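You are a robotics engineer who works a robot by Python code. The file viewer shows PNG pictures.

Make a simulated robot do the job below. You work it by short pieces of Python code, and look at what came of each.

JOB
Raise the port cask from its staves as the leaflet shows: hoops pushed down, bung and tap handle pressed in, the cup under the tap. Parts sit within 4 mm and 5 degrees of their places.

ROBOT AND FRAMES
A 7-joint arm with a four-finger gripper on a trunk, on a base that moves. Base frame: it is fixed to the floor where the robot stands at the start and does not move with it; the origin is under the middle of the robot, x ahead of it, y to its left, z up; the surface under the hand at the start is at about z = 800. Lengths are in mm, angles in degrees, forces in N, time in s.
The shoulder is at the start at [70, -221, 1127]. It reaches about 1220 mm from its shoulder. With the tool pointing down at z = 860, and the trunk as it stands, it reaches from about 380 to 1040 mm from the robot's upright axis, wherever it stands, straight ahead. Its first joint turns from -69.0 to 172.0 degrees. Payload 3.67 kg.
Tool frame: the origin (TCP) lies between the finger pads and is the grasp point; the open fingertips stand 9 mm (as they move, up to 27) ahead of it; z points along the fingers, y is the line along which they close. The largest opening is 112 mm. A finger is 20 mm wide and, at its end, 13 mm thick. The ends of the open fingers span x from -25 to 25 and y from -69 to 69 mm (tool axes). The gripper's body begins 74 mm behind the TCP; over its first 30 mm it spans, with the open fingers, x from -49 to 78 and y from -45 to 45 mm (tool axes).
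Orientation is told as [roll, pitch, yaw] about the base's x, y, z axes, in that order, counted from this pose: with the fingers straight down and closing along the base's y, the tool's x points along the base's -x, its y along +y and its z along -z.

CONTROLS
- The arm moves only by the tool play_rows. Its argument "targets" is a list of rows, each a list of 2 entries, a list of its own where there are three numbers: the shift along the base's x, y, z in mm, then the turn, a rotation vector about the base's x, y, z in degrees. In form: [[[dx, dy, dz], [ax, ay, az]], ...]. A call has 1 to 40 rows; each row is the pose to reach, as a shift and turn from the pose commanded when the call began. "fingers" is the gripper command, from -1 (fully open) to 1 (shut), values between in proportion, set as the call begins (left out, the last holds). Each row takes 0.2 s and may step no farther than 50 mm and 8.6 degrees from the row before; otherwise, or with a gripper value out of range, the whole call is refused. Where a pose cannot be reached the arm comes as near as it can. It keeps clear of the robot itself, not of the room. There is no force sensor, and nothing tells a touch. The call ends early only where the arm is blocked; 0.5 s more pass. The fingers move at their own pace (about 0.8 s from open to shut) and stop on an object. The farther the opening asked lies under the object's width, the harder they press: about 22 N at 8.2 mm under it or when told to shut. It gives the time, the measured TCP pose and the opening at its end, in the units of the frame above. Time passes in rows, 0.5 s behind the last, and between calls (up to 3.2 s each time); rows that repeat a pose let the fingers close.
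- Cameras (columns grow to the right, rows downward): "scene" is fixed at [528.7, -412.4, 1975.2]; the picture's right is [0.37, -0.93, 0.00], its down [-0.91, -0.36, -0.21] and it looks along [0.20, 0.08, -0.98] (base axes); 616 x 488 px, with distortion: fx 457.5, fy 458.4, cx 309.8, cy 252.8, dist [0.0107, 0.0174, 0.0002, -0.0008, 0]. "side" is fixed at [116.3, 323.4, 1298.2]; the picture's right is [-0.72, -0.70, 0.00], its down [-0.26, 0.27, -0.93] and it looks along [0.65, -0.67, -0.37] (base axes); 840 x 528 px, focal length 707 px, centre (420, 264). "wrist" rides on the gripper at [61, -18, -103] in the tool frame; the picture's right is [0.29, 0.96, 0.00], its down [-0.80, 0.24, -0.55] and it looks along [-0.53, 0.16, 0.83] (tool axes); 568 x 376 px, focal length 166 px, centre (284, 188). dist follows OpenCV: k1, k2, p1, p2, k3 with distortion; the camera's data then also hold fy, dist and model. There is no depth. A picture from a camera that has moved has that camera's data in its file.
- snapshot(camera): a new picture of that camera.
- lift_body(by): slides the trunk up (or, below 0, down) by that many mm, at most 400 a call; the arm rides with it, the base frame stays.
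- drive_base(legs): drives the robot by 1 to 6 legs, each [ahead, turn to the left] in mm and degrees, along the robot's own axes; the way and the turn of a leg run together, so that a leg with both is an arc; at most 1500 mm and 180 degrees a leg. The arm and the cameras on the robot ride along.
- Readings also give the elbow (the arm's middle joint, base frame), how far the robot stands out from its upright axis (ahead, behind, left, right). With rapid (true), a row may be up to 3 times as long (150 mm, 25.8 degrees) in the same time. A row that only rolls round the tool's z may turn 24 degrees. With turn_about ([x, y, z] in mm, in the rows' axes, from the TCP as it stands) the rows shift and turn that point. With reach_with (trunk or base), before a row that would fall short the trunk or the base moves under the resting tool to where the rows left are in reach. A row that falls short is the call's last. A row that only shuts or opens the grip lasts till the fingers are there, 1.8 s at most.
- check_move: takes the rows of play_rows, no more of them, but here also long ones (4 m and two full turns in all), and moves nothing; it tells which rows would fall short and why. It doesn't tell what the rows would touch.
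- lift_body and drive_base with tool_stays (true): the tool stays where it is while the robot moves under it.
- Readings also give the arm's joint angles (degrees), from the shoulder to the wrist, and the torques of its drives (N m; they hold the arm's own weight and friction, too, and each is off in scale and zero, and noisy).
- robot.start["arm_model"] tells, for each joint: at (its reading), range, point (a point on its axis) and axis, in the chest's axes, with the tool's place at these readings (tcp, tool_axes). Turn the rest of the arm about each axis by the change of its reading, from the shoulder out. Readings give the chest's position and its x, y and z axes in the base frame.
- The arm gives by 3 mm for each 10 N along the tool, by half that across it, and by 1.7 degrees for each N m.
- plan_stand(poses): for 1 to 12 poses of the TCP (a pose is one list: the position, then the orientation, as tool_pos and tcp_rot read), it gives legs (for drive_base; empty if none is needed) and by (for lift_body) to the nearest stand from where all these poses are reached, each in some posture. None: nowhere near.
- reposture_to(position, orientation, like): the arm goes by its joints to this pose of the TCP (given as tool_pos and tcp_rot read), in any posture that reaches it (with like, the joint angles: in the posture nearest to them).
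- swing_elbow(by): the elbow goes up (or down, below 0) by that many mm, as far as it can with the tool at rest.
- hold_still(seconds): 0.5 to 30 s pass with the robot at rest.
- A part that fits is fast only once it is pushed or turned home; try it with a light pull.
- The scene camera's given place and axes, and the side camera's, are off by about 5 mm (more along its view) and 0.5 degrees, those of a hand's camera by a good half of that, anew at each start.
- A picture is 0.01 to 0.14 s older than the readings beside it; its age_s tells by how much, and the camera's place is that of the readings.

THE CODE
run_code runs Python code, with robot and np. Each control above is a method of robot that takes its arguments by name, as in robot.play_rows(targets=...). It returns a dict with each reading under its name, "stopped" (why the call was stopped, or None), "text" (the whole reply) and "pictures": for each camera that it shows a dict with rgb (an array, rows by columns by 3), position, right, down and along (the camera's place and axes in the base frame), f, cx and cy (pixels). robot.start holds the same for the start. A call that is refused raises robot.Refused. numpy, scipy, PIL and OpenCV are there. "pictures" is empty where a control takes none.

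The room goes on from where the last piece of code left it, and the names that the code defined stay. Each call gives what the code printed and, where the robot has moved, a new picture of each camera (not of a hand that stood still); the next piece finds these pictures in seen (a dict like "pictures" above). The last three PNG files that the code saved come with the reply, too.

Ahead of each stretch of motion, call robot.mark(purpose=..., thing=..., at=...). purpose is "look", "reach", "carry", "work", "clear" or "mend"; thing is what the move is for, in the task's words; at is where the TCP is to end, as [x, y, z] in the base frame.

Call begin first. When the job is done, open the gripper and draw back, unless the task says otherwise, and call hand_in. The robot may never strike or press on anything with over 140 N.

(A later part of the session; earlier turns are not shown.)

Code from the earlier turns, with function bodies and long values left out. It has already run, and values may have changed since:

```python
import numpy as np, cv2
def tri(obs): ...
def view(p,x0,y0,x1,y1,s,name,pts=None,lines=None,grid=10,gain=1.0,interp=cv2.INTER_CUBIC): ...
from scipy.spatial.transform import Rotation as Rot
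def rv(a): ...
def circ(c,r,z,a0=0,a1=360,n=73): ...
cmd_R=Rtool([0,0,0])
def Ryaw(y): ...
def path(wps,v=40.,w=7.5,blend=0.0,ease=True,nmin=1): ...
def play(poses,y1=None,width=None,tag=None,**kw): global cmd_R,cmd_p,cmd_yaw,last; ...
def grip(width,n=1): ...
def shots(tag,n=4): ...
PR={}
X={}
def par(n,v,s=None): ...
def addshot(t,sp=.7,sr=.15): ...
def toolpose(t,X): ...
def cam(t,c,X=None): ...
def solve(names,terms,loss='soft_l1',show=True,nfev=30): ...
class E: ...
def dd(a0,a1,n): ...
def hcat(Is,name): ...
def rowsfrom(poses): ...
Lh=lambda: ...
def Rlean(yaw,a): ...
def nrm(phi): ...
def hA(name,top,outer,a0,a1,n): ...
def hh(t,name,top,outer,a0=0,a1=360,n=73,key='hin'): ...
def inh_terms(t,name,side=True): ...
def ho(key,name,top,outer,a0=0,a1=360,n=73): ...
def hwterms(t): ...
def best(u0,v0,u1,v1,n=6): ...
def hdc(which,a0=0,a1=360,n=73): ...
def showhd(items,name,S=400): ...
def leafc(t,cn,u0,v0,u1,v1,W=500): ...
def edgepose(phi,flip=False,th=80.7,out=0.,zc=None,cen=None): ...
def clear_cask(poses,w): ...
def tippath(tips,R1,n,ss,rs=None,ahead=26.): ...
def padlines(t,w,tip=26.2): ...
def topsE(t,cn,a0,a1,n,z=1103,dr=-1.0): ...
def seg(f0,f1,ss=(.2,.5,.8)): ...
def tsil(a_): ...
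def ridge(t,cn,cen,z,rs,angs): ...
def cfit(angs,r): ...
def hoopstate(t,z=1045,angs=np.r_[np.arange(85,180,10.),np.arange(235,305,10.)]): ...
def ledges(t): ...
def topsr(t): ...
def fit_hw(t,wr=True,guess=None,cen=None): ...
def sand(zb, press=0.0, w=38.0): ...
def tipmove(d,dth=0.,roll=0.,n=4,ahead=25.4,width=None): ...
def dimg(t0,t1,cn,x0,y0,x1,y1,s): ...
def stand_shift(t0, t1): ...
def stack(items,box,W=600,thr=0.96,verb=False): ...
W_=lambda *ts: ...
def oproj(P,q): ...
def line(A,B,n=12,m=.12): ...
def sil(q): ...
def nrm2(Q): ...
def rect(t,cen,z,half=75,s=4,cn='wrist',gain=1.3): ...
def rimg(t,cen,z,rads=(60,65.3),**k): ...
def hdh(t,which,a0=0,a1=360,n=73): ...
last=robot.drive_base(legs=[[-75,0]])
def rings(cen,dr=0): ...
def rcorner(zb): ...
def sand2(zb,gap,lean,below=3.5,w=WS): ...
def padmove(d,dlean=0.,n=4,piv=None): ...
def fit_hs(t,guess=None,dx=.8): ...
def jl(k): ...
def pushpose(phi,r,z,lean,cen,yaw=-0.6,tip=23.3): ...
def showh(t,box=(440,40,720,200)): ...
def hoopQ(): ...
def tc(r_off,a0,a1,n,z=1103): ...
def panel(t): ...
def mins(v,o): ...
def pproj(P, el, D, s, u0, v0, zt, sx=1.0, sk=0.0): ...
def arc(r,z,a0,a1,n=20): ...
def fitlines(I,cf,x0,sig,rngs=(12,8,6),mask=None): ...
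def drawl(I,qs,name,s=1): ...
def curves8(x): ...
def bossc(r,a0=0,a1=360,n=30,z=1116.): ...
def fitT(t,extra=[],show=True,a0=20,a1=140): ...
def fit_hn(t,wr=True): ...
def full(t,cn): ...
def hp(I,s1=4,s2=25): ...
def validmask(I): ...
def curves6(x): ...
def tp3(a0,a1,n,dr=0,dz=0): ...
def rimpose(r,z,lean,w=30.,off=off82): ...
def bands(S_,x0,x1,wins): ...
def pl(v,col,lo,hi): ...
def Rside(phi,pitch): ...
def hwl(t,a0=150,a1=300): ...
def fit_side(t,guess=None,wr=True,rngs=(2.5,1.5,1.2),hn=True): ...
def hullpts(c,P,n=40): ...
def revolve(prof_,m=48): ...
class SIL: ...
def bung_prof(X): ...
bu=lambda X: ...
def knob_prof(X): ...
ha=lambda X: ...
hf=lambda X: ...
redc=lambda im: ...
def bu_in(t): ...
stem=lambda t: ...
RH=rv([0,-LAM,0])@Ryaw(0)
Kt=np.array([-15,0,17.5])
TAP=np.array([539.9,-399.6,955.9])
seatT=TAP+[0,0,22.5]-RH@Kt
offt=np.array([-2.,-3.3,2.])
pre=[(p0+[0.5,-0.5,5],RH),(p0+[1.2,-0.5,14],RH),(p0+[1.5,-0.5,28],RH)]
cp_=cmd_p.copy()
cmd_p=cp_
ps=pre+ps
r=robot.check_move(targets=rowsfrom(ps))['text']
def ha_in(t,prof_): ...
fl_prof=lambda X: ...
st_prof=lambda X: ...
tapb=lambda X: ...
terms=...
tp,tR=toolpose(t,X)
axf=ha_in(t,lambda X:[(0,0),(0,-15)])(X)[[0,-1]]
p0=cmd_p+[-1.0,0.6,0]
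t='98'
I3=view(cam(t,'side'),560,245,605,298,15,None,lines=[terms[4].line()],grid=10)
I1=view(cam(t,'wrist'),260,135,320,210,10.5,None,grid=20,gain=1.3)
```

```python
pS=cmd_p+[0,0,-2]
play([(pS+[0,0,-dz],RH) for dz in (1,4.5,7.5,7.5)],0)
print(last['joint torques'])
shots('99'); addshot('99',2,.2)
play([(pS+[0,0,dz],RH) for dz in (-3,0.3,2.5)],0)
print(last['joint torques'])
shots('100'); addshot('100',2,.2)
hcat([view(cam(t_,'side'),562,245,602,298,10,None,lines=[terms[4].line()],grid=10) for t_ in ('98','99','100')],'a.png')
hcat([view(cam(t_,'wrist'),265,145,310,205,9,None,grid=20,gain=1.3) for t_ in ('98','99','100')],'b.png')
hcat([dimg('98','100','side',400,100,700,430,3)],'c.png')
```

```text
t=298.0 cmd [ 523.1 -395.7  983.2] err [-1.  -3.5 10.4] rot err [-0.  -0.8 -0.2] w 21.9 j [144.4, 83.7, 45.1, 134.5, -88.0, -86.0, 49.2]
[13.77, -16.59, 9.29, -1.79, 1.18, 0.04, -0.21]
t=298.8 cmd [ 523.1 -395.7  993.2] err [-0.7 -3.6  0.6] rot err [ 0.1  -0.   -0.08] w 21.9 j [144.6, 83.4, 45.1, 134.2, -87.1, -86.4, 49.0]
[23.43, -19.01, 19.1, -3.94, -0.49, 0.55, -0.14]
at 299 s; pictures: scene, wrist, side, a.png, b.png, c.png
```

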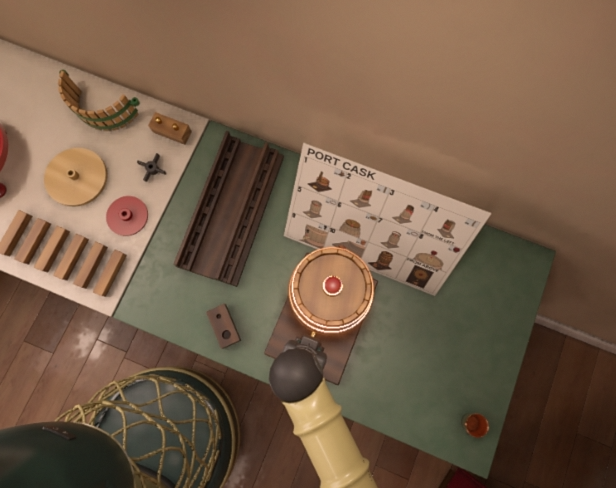

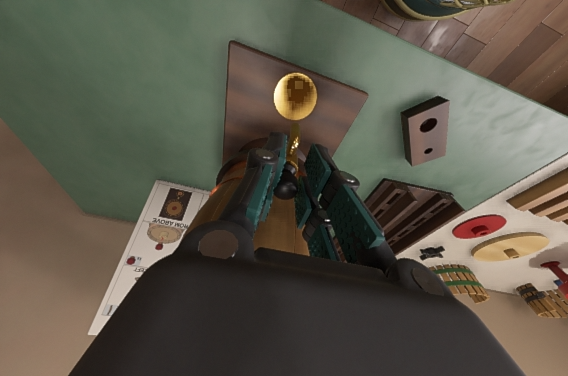

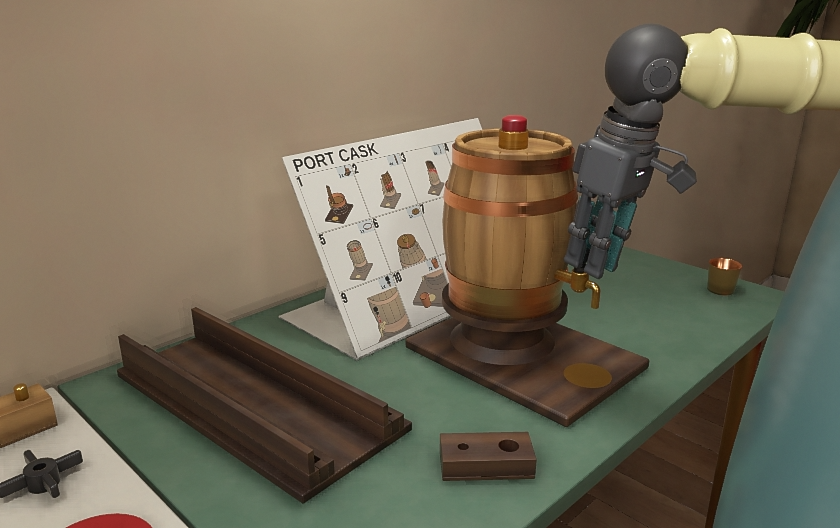

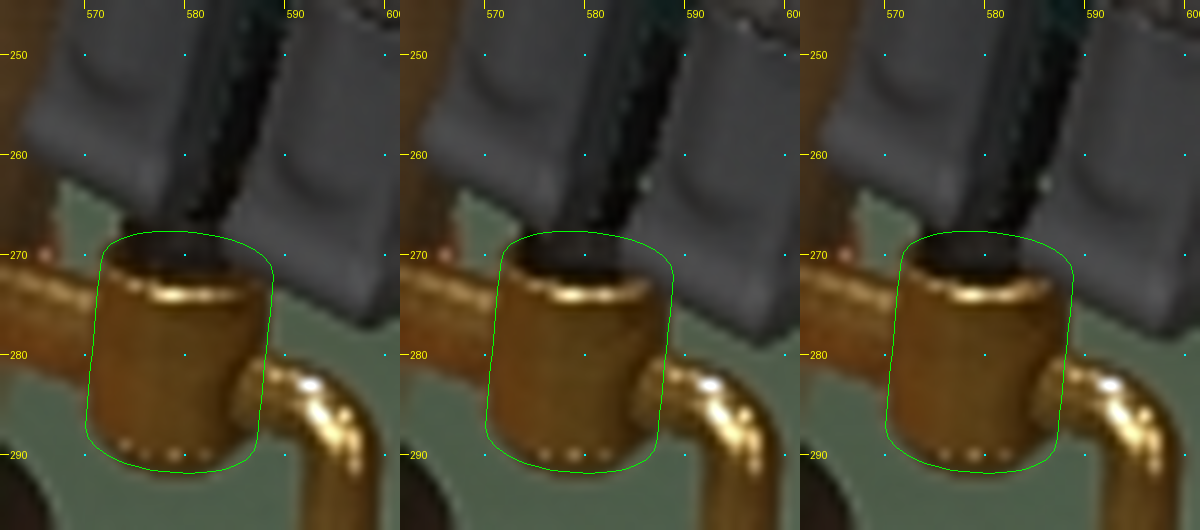

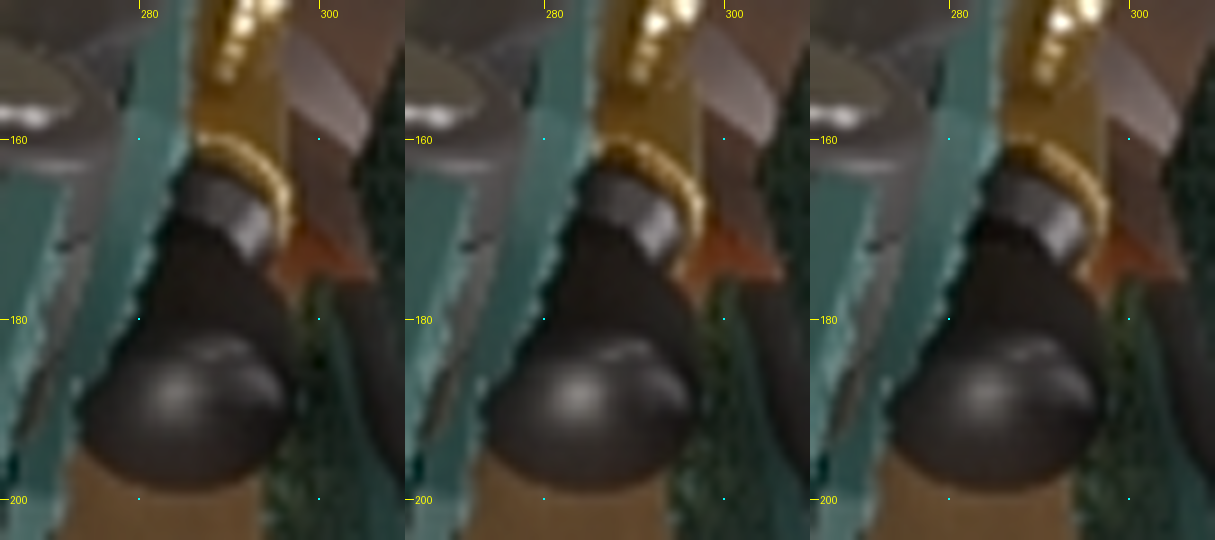

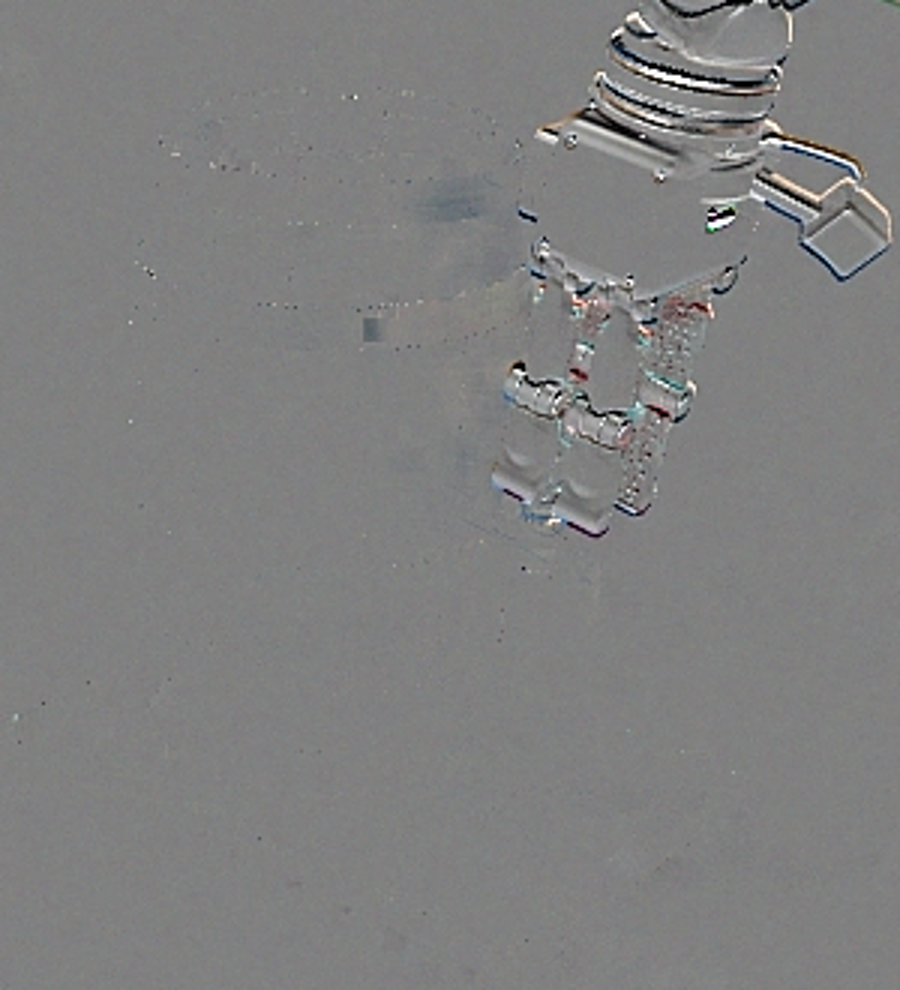

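```python
pc,e=tri([(cam('100','side'),725.2,262.7),(cam('100','scene'),477,425),(cam('78','wrist'),108,124)]); print(pc,e)
par('cu',[pc[0],pc[1],799.1,25,21,pc[2]-799.1],[10,10,.6,5,5,10])
cup=lambda X: revolve([(X['cu'][4]-.8,0),(X['cu'][4],1),(X['cu'][3],X['cu'][5]-.4),(X['cu'][3]-.4,X['cu'][5])],64)+X['cu'][:3]
def rim(a0=0,a1=360,n=40): return lambda X: circ(X['cu'][:2],X['cu'][3]-.2,X['cu'][2]+X['cu'][5],a0,a1,n)
tcu=[SIL('100','side',cup,.4,chan=redc),SIL('100','scene',cup,.6,chan=redc),E('77','wrist',rim(),.5,8),E('78','wrist',rim(),.5,8),SIL('77','wrist',cup,.8,chan=redc),SIL('79','wrist',cup,3,chan=redc)][:5]
for rng in (5,3,2,1.2):
    for t_ in tcu: t_.find(rng)
    solve(['cu'],tcu,show=(rng==1.2))
I1=view(cam('100','side'),700,248,752,304,9,None,lines=[tcu[0].line(),rim()(X)],grid=10)
I2=view(cam('100','scene'),455,405,497,447,12,None,lines=[tcu[1].line(),rim()(X)],grid=10)
hcat([I1,I2],'a.png')
I1=view(cam('77','wrist'),115,60,225,155,5,None,lines=[tcu[4].line(),rim()(X)],grid=20)
I2=view(cam('78','wrist'),40,60,210,185,3.8,None,lines=[rim()(X),circ(X['cu'][:2],X['cu'][4],X['cu'][2])],grid=20)
hcat([I1,I2],'b.png')
```

```text
[ 515.57 -825.84  848.27] [array([0.8, 0.9]), array([-0.1,  0.4]), array([-0.8,  5.6])]
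rms 0.8662692144039029 201
cu [ 515.43 -822.6   799.99   25.01   20.72   49.98] +- [0.1  0.15 0.27 0.06 0.19 0.31]
at 299 s; pictures: a.png, b.png
```

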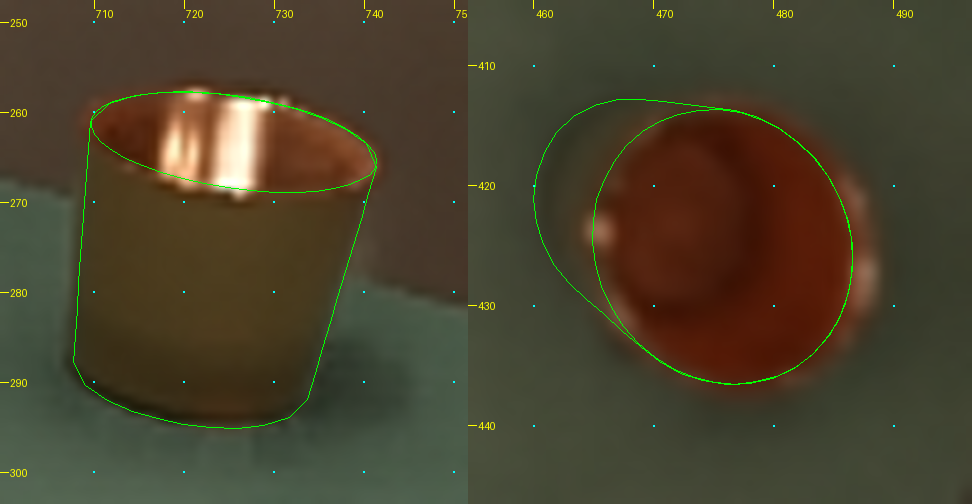

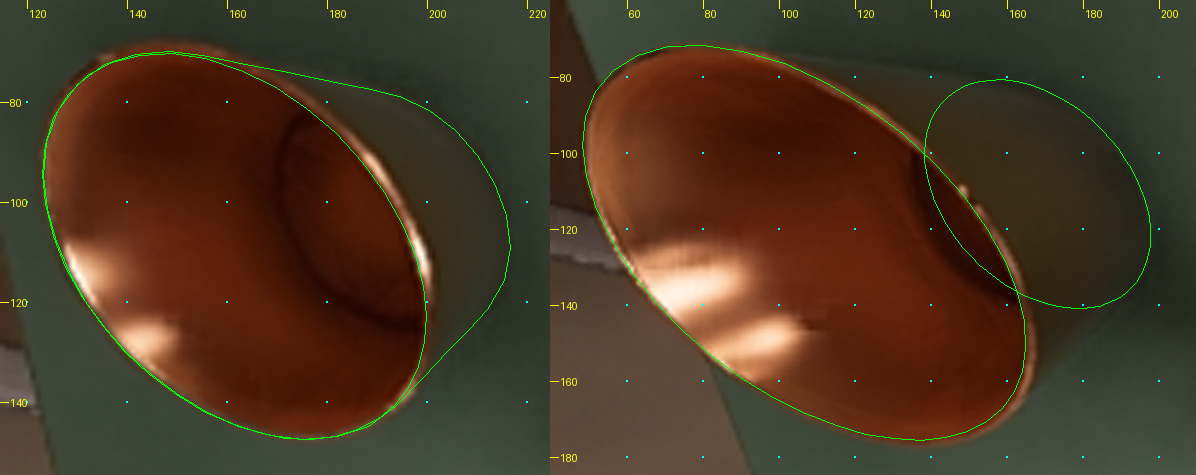

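```python
YC=30; RC=rv([0,0,YC])@rv([0,-45,0])@Ryaw(0); Kc=np.array([-13,0,10.])
CUP=np.array([515.3,-822.8,799.5]); CH=50.
DISC=dd(0,360,37)(X)[:-1].mean(0); print('disc',DISC)
tgC=CUP+[0,0,CH]-RC@Kc; tgD=DISC+[0,0,CH]-RC@Kc; print(tgC,tgD)
def handpts(w):
    Q=[[x,s*y,z] for x in np.linspace(-26,26,9) for s in (-1,1) for z,ys in ((26.5,(w/2,w/2+13)),(10,(w/2,w/2+13)),(-12,(w/2,w/2+22)),(-30,(w/2,w/2+20)),(-50,(w/2-4,w/2+18)),(-65,(20,45))) for y in ys]
    Q+=[[x,y,z] for x in np.linspace(-49,78,9) for y in np.linspace(-45,45,7) for z in (-74,-104,-140)]
    return np.array(Q,float)
def segd(P,a_,b_,r): 
    a_=np.array(a_,float);b_=np.array(b_,float); s=np.clip((P-a_)@(b_-a_)/((b_-a_)@(b_-a_)),0,1); return np.linalg.norm(P-a_-s[:,None]*(b_-a_),axis=1)-r
def clear_tap(poses,w):
    o=[]
    for p,R in poses:
        Q=handpts(w)@R.T+p; r=np.hypot(*(Q[:,:2]-X['C']).T)
        ped=np.hypot(np.maximum(r-89,0),np.maximum(np.abs(Q[:,2]-877)-8,0)); ped2=np.where(Q[:,2]<1103,r-np.interp(Q[:,2],[816,870,885,930,990,1103],[75,60,80,84,90,79]),99)
        o.append([min(segd(Q,[513.5,-399.2,917],[513.5,-399.2,936],5).min(),segd(Q,[515,-399.2,940],[575,-400,943],6).min()),segd(Q,[539.6,-399.5,936],[539.6,-399.5,982],11).min(),min(ped.min(),ped2.min()),Q[:,2].min()])
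    return np.round(o,0)
print(clear_tap([(tgD,RC),(tgD+[0,0,8],RC)],51),clear_tap([(tgD,RC)],66))
offq=np.array([-1.,-2.8,2.3])
pre=tgC-RC[:,2]*42+[0,0,8]-offq
p0=cmd_p.copy()
tips=[p0+RH[:,2]*26+d for d in ([-6,0,14],[-22,-14,30])]+[[490,-520,990],[480,-690,925],pre+RC[:,2]*26+[-6,8,18],pre+RC[:,2]*26]
ps=tippath(tips,RC,17,[.08,.17,.38,.65,.88,1],([0,.15,.88,1],[0,0,.99,1]))
prev=(cmd_p,cmd_R)
for (p,R),cl in zip(ps,clear_tap(ps,66)):
    print(p.round(0),np.linalg.norm(p-prev[0]).round(0),np.degrees(Rot.from_matrix(R@prev[1].T).magnitude()).round(1),cl); prev=(p,R)
print(robot.check_move(targets=rowsfrom(ps+[(tgC-offq,RC),(tgC+[0,0,40],RC),(tgD+[-40,-30,12],RC),(tgD-offq,RC),(tgD-offq-RC[:,2]*50,RC)]))['text'])
```

```text
disc [ 514.18 -398.97  815.79]
[ 501.22 -830.93  847.38] [ 500.1  -407.1   863.67]
[[ 29.  43.  19. 827.]
 [ 27.  37.  19. 835.]] [[ 30.  45.  17. 827.]]
[ 519. -396. 1004.] 11.0 0.0 [ 40.  18.  22. 973.]
[ 511. -399. 1016.] 15.0 0.0 [ 53.  24.  31. 985.]
[ 500. -411. 1023.] 18.0 1.6 [ 56.  20.  40. 992.]
[ 493. -435. 1022.] 24.0 3.7 [ 53.  16.  46. 989.]
[ 488. -469. 1020.] 34.0 3.7 [ 58.  27.  54. 985.]
[ 483. -506. 1016.] 38.0 3.7 [ 77.  55.  69. 981.]
[ 479. -541. 1011.] 36.0 3.7 [102.  87.  88. 975.]
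[ 475. -578.  998.] 39.0 3.7 [130. 122.  99. 961.]
[ 471. -617.  981.] 42.0 3.7 [162. 159.  99. 944.]
[ 468. -656.  963.] 43.0 3.7 [198. 197.  99. 925.]
[ 467. -694.  947.] 41.0 3.7 [235. 234. 208. 909.]
[ 467. -735.  935.] 43.0 3.7 [275. 274. 243. 896.]
[ 467. -779.  923.] 46.0 3.7 [319. 317. 280. 885.]
[ 469. -816.  911.] 39.0 3.7 [356. 354. 311. 874.]
[ 471. -835.  900.] 22.0 3.5 [374. 373. 327. 863.]
[ 473. -841.  891.] 11.0 0.2 [380. 379. 331. 854.]
[ 476. -843.  883.] 9.0 0.2 [383. 382. 332. 846.]
every row is in reach
at 299 s; pictures: scene, wrist, side
```

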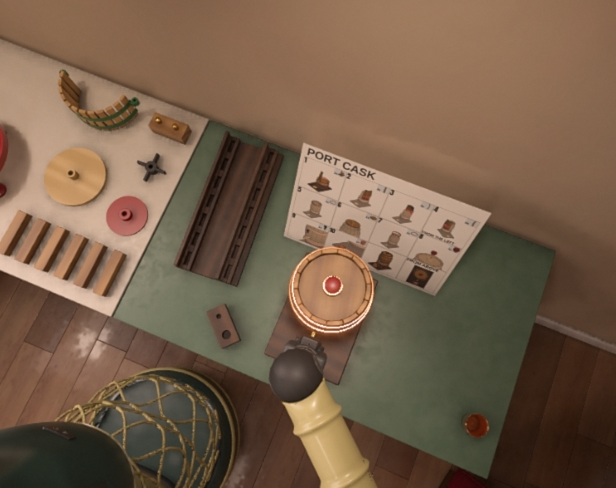

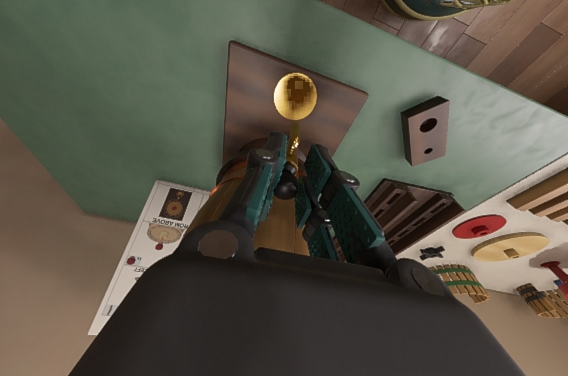

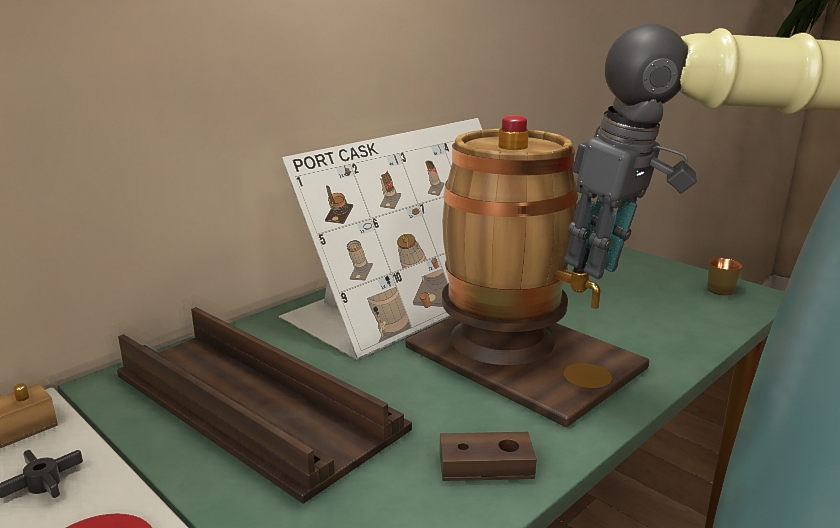

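```python
robot.mark(purpose='clear',thing='tap handle',at=[500.,-411.,1023.])
grip(36)
robot.mark(purpose='reach',thing='cup',at=[float(v) for v in tgC])
play(ps,YC,width=68)
shots('101'); addshot('101',2,.2); t='101'
I1=view(cam(t,'wrist'),200,60,400,230,5.5,'a.png',lines=[circ(CUP[:2],25.6,849.5),circ(CUP[:2],21,799.5)]+padlines(t,last['width'],24.5),grid=20)
I3=view(cam(t,'side'),430,100,640,400,3.6,'c.png',grid=20)
fit_side('101',None,False); fit_hn('101',False)
```

```text
t=299.6 cmd [ 523.1 -395.7  993.2] err [-1.8 -4.6  2.6] rot err [ 0.1   0.1  -0.08] w 36.6 j [144.7, 83.5, 45.2, 134.1, -86.8, -86.7, 48.9]
t=303.4 cmd [ 476.5 -843.   882.8] err [-2.5 -3.1  0.8] rot err [ 0.26  0.26 -0.15] w 68.3 j [149.5, 123.9, 59.2, 94.9, -84.1, -85.2, -50.6]
101 hw [ 656.89 -399.93 1029.13   -1.2     1.77] z at 0,45,.. [1026.5 1026.  1027.3 1029.7 1031.8 1032.3 1030.9 1028.5]
101 hn [ 656.41 -400.14 1076.39    1.54    0.6 ] top z at 0,45.. [1093.3 1095.  1096.1 1096.1 1094.9 1093.2 1092.1 1092.1]
at 303 s; pictures: scene, wrist, side, a.png, c.png
```

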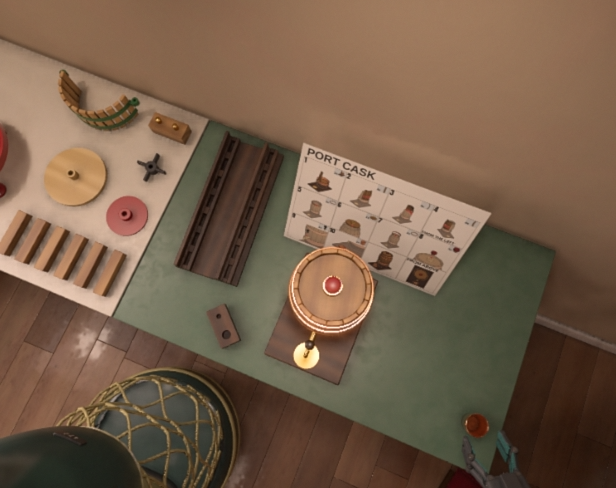

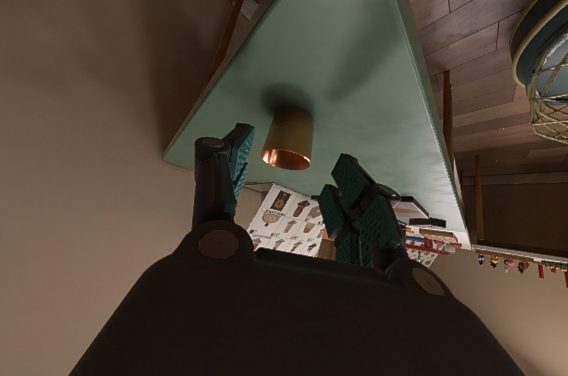

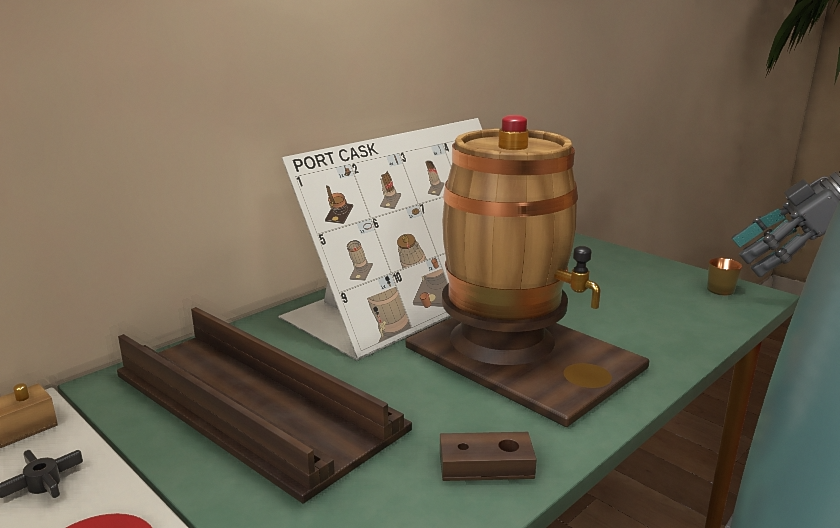

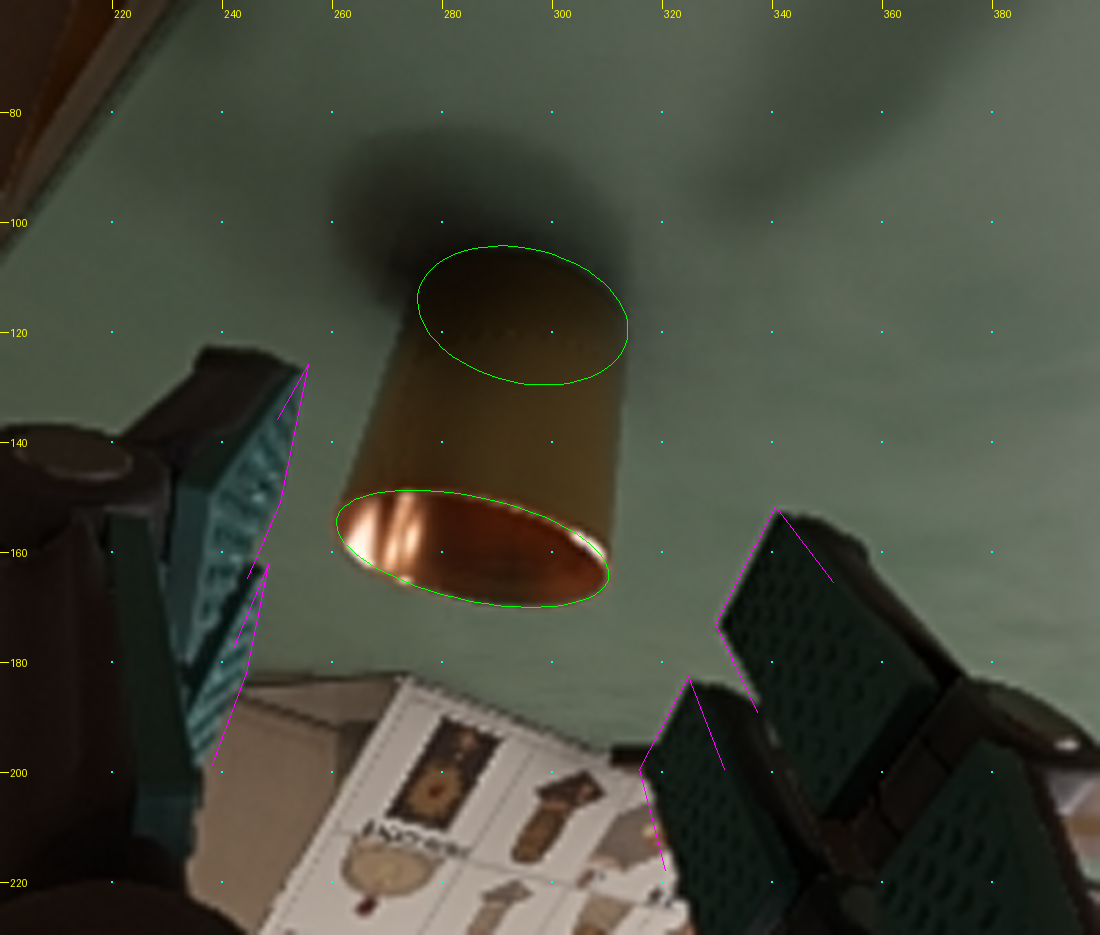

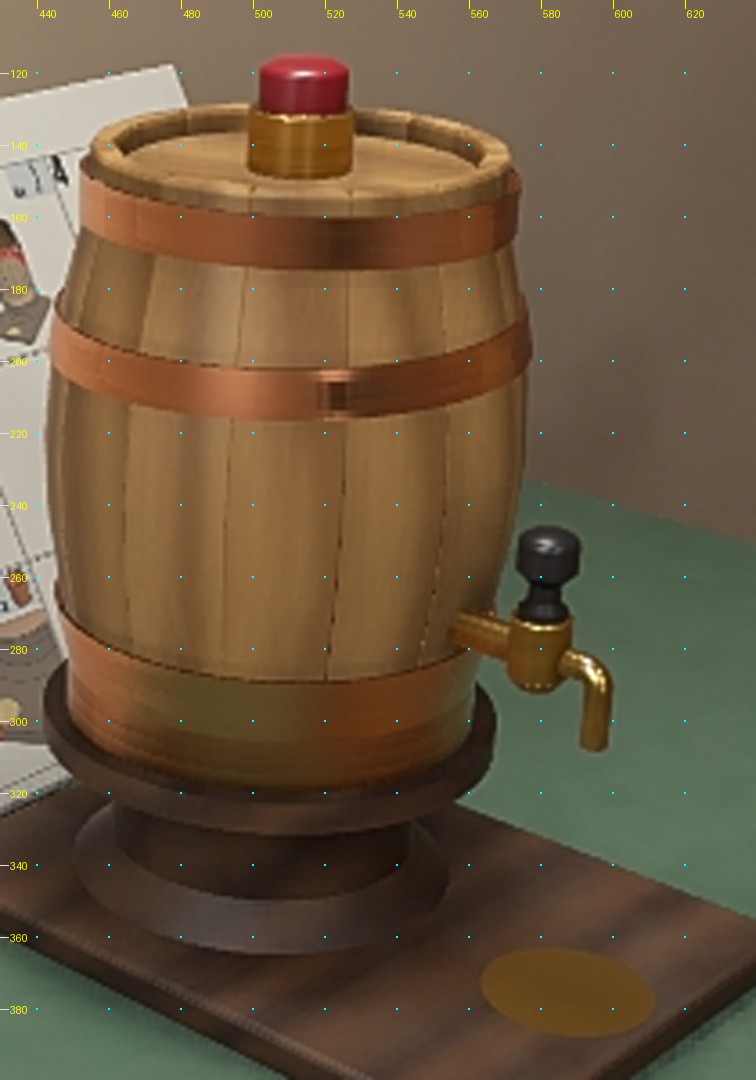

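```python
t='101'
par('T101',[0]*6,[1.2,1.2,1.,.12,.12,.15])
X['cu'][:]=[515.3,-822.8,799.5,25.7,21.3,50]; PR['cu']=(X['cu'].copy(),np.array([.6,.6,.4,.5,.7,.6]))
tcu=[SIL('101','side',cup,.6,chan=redc),SIL(t,'wrist',cup,.5,keep=lambda q:q[:,1]>118,n=50),E(t,'wrist',rim(),.5,8)]
for rng in (2,1.5,1.2):
    for t_ in tcu: t_.find(rng)
    solve(['cu','T101'],tcu,show=(rng==1.2))
tp,tR=toolpose(t,X); off101=tp-cmd_p; print(off101)
tgC=X['cu'][:3]+[0,0,X['cu'][5]]-RC@Kc; print(tgC)
ps,y1=path([(tgC-off101-RC[:,2]*15+[0,0,1],(YC,RC)),(tgC-off101,(YC,RC))],v=15)
play(ps,y1)
shots('102'); addshot('102',2,.2); t='102'
I1=view(cam(t,'wrist'),200,70,400,240,5.5,'a.png',lines=[rim()(X),circ(X['cu'][:2],X['cu'][4],799.5)]+padlines(t,last['width'],24.5),grid=20)
```

```text
rms 0.5885152028060822 125
cu [ 516.06 -823.05  799.9    25.25   21.43   50.11] +- [0.25 0.47 0.29 0.16 0.21 0.37]
T101 [ 1.05  0.75 -0.14  0.03 -0.11  0.  ] +- [0.72 0.71 0.45 0.11 0.11 0.15]
[-0.46 -1.32  0.14]
[ 501.98 -831.18  847.89]
t=305.7 cmd [ 502.4 -829.9  847.7] err [-2.7 -1.7  0.6] rot err [0.29 0.05 0.08] w 68.3 j [147.4, 122.3, 53.6, 93.0, -82.1, -77.9, -52.5]
at 306 s; pictures: scene, wrist, side, a.png
```

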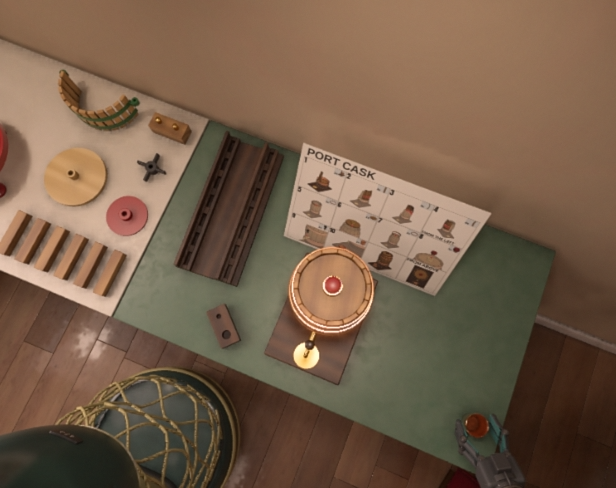

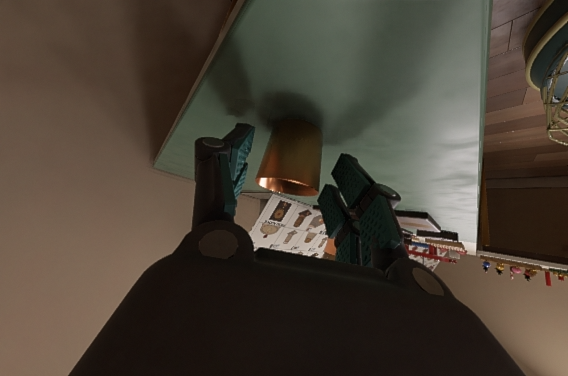

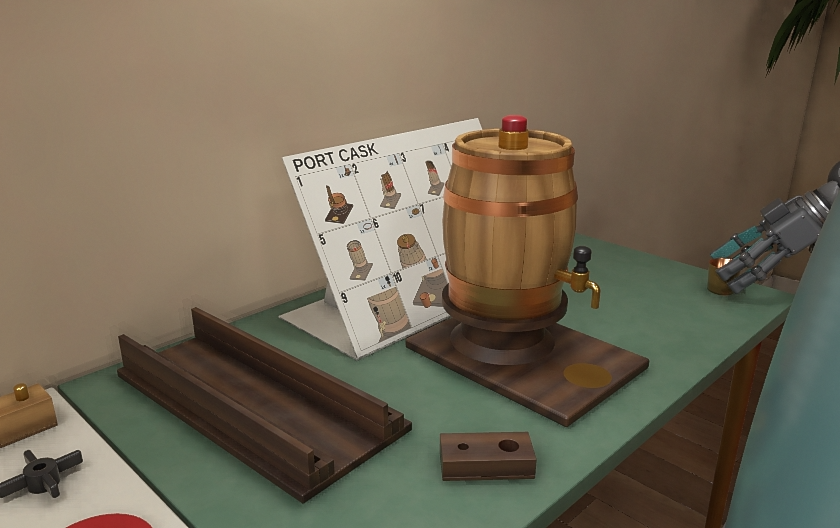

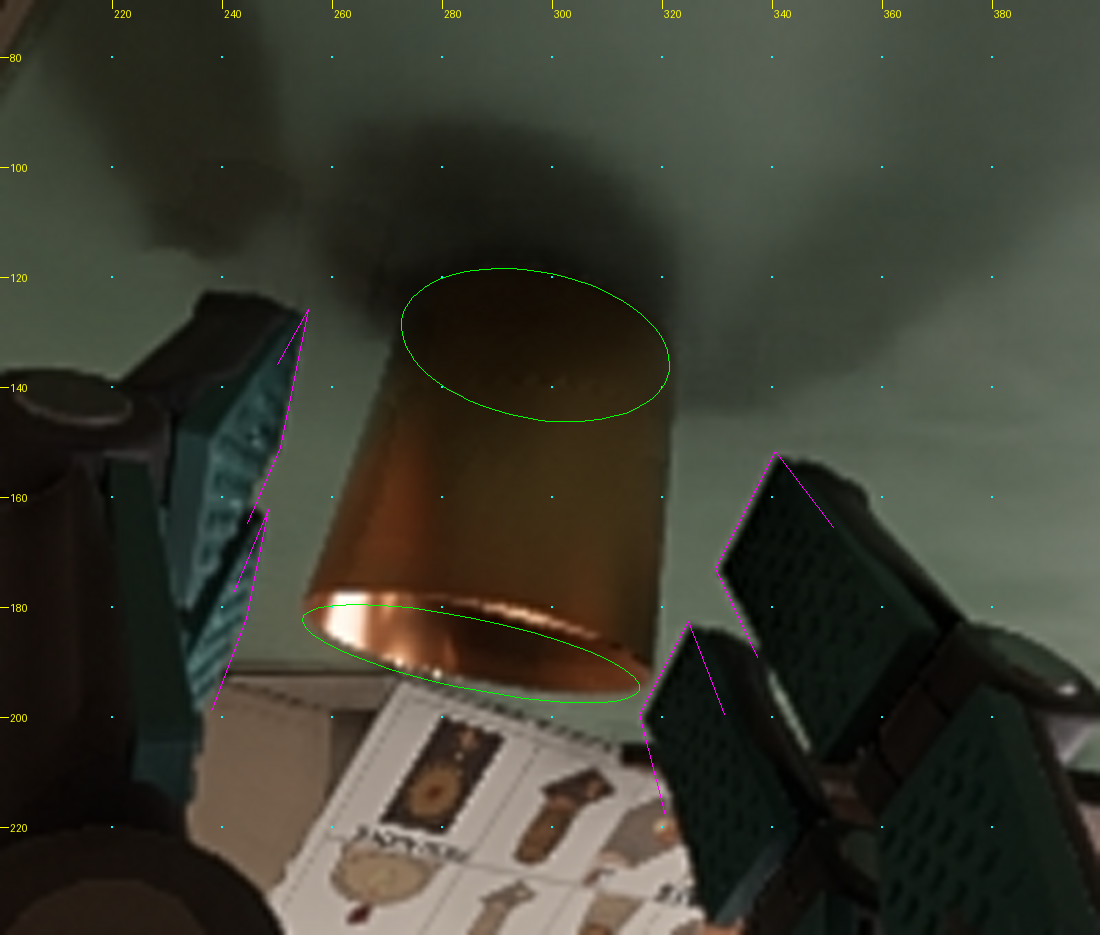

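```python
grip(0)
shots('103'); addshot('103',2,.2)
wc=last['width']
if 46<wc<54:
    robot.mark(purpose='carry',thing='cup',at=[float(v) for v in tgD])
    p0=cmd_p.copy()
    play([(p0+d,RC) for d in ([0,0,8],[-1,4,24],[-4,20,40],[-8,42,46],[-10,54,47])],YC)
    shots('104'); addshot('104',2,.2)
    hcat([view(cam(t_,'wrist'),235,100,345,215,5.5,None,grid=20,gain=1.4) for t_ in ('103','104')],'a.png')
    view(cam('104','side'),660,190,800,310,7,'b.png',grid=20)
```

```text
t=306.8 cmd [ 502.4 -829.9  847.7] err [-1.  -3.   1.5] rot err [ 0.28 -0.07 -0.09] w 50.6 j [147.4, 122.3, 53.7, 92.9, -82.0, -77.9, -52.5]
t=309.0 cmd [ 492.4 -775.9  894.7] err [-2.7 -5.1  0.2] rot err [ 0.25  0.14 -0.02] w 50.6 j [145.6, 123.7, 58.1, 101.3, -82.7, -79.9, -45.3]
at 309 s; pictures: scene, wrist, side, a.png, b.png
```

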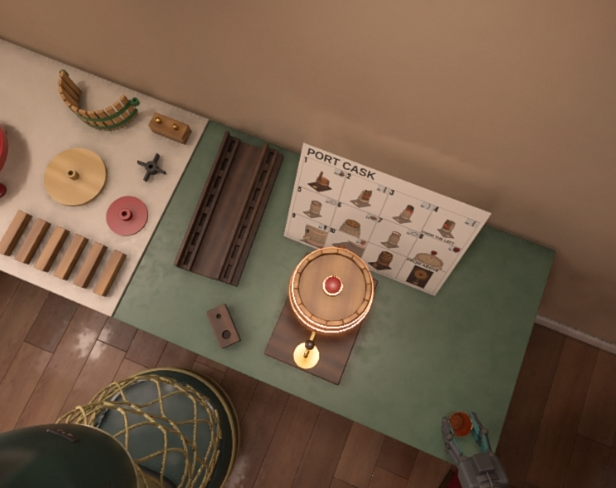

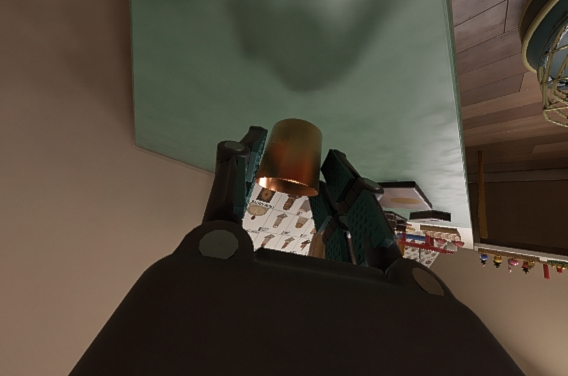

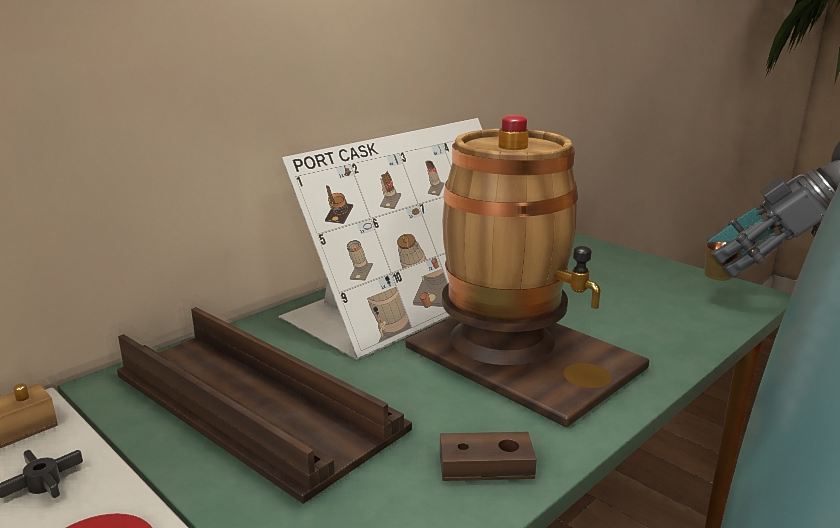

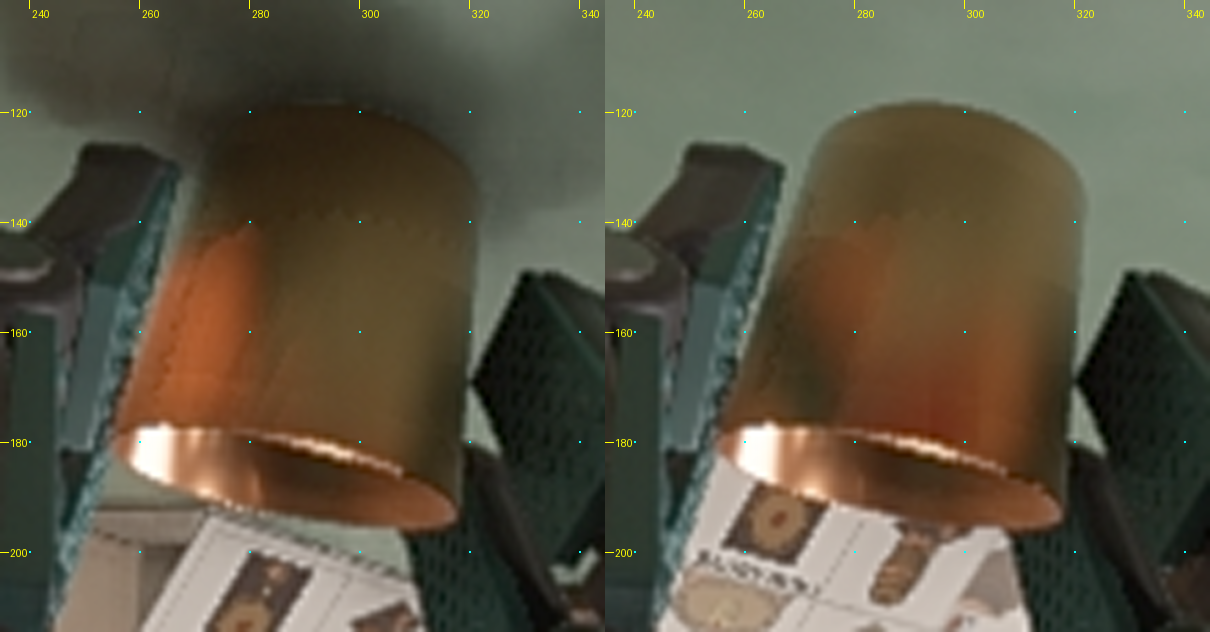

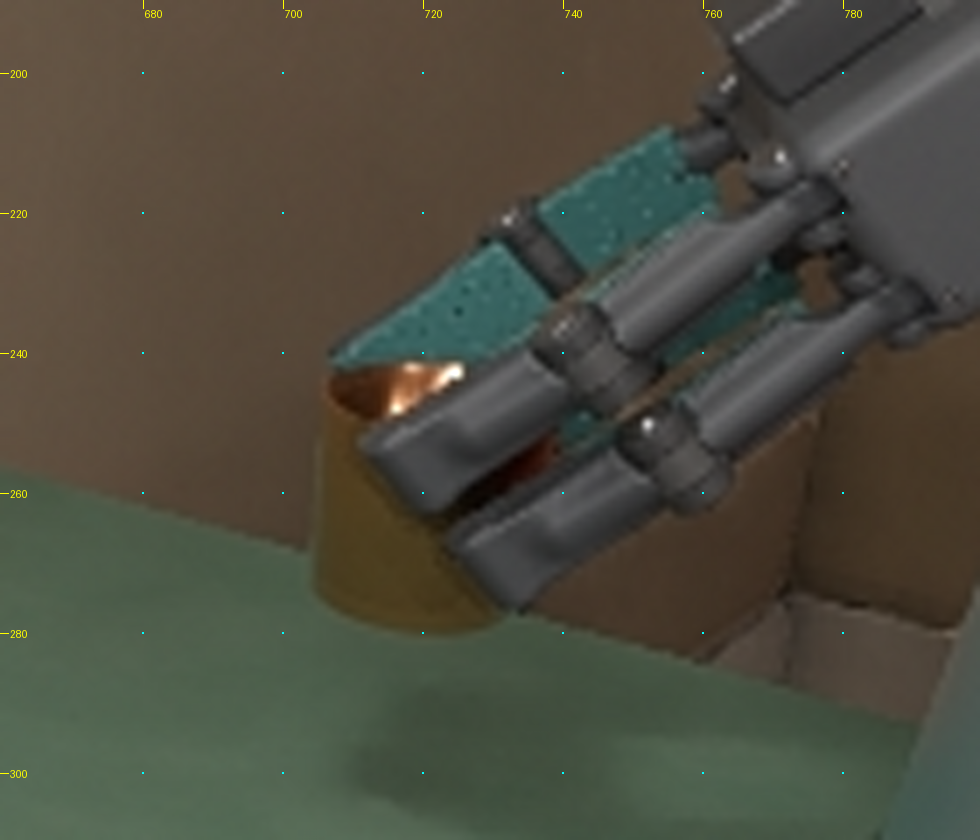

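```python
offq=np.array([-1.5,-2.8,1.8])
hov=tgD+[0,0,7.5]-offq
ps,y1=path([([478,-560,892],(YC,RC)),(hov+[-28,-45,8],(YC,RC)),(hov,(YC,RC))],v=32,blend=0.9)
for (p,R),cl in zip(ps,clear_tap(ps,51)): print(p.round(0),cl)
r=robot.check_move(targets=rowsfrom(ps))['text']; print(r)
if 'every row' in r:
    play(ps,YC)
    shots('105'); addshot('105',2,.2); t='105'
    I1=view(cam(t,'wrist'),220,70,380,230,6,'a.png',lines=[dd(0,360,73)(X)],grid=20,gain=1.3)
    I3=view(cam(t,'side'),545,290,665,400,8,'c.png',lines=[dd(0,360,73)(X)],grid=20)
    I3=view(cam(t,'scene'),280,330,340,390,12,'b.png',lines=[dd(0,360,73)(X)],grid=20)
```

```text
[ 491. -759.  895.] [304. 302. 254. 857.]
[ 489. -729.  894.] [275. 273. 229. 857.]
[ 487. -700.  894.] [245. 244. 204. 857.]
[ 485. -670.  893.] [215. 215. 180. 856.]
[ 483. -640.  893.] [186. 187. 158. 856.]
[ 481. -610.  893.] [157. 159. 138. 856.]
[ 479. -580.  892.] [128. 133. 120. 855.]
[ 478. -550.  891.] [100. 108. 104. 853.]
[ 476. -520.  887.] [ 74.  88.  91. 850.]
[ 475. -491.  883.] [ 53.  73.  77. 846.]
[ 474. -461.  879.] [ 43.  65.  62. 842.]
[ 483. -434.  875.] [ 33.  58.  43. 838.]
[ 495. -414.  871.] [ 27.  44.  25. 834.]
[ 502. -404.  869.] [ 25.  37.  17. 832.]
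every row is in reach
t=312.9 cmd [ 501.6 -404.3  869.4] err [-1.4 -4.5  2.1] rot err [ 0.25  0.14 -0.12] w 50.6 j [147.0, 124.8, 35.9, 140.5, -108.1, -65.2, -3.2]
at 313 s; pictures: scene, wrist, side, a.png, c.png, b.png
```

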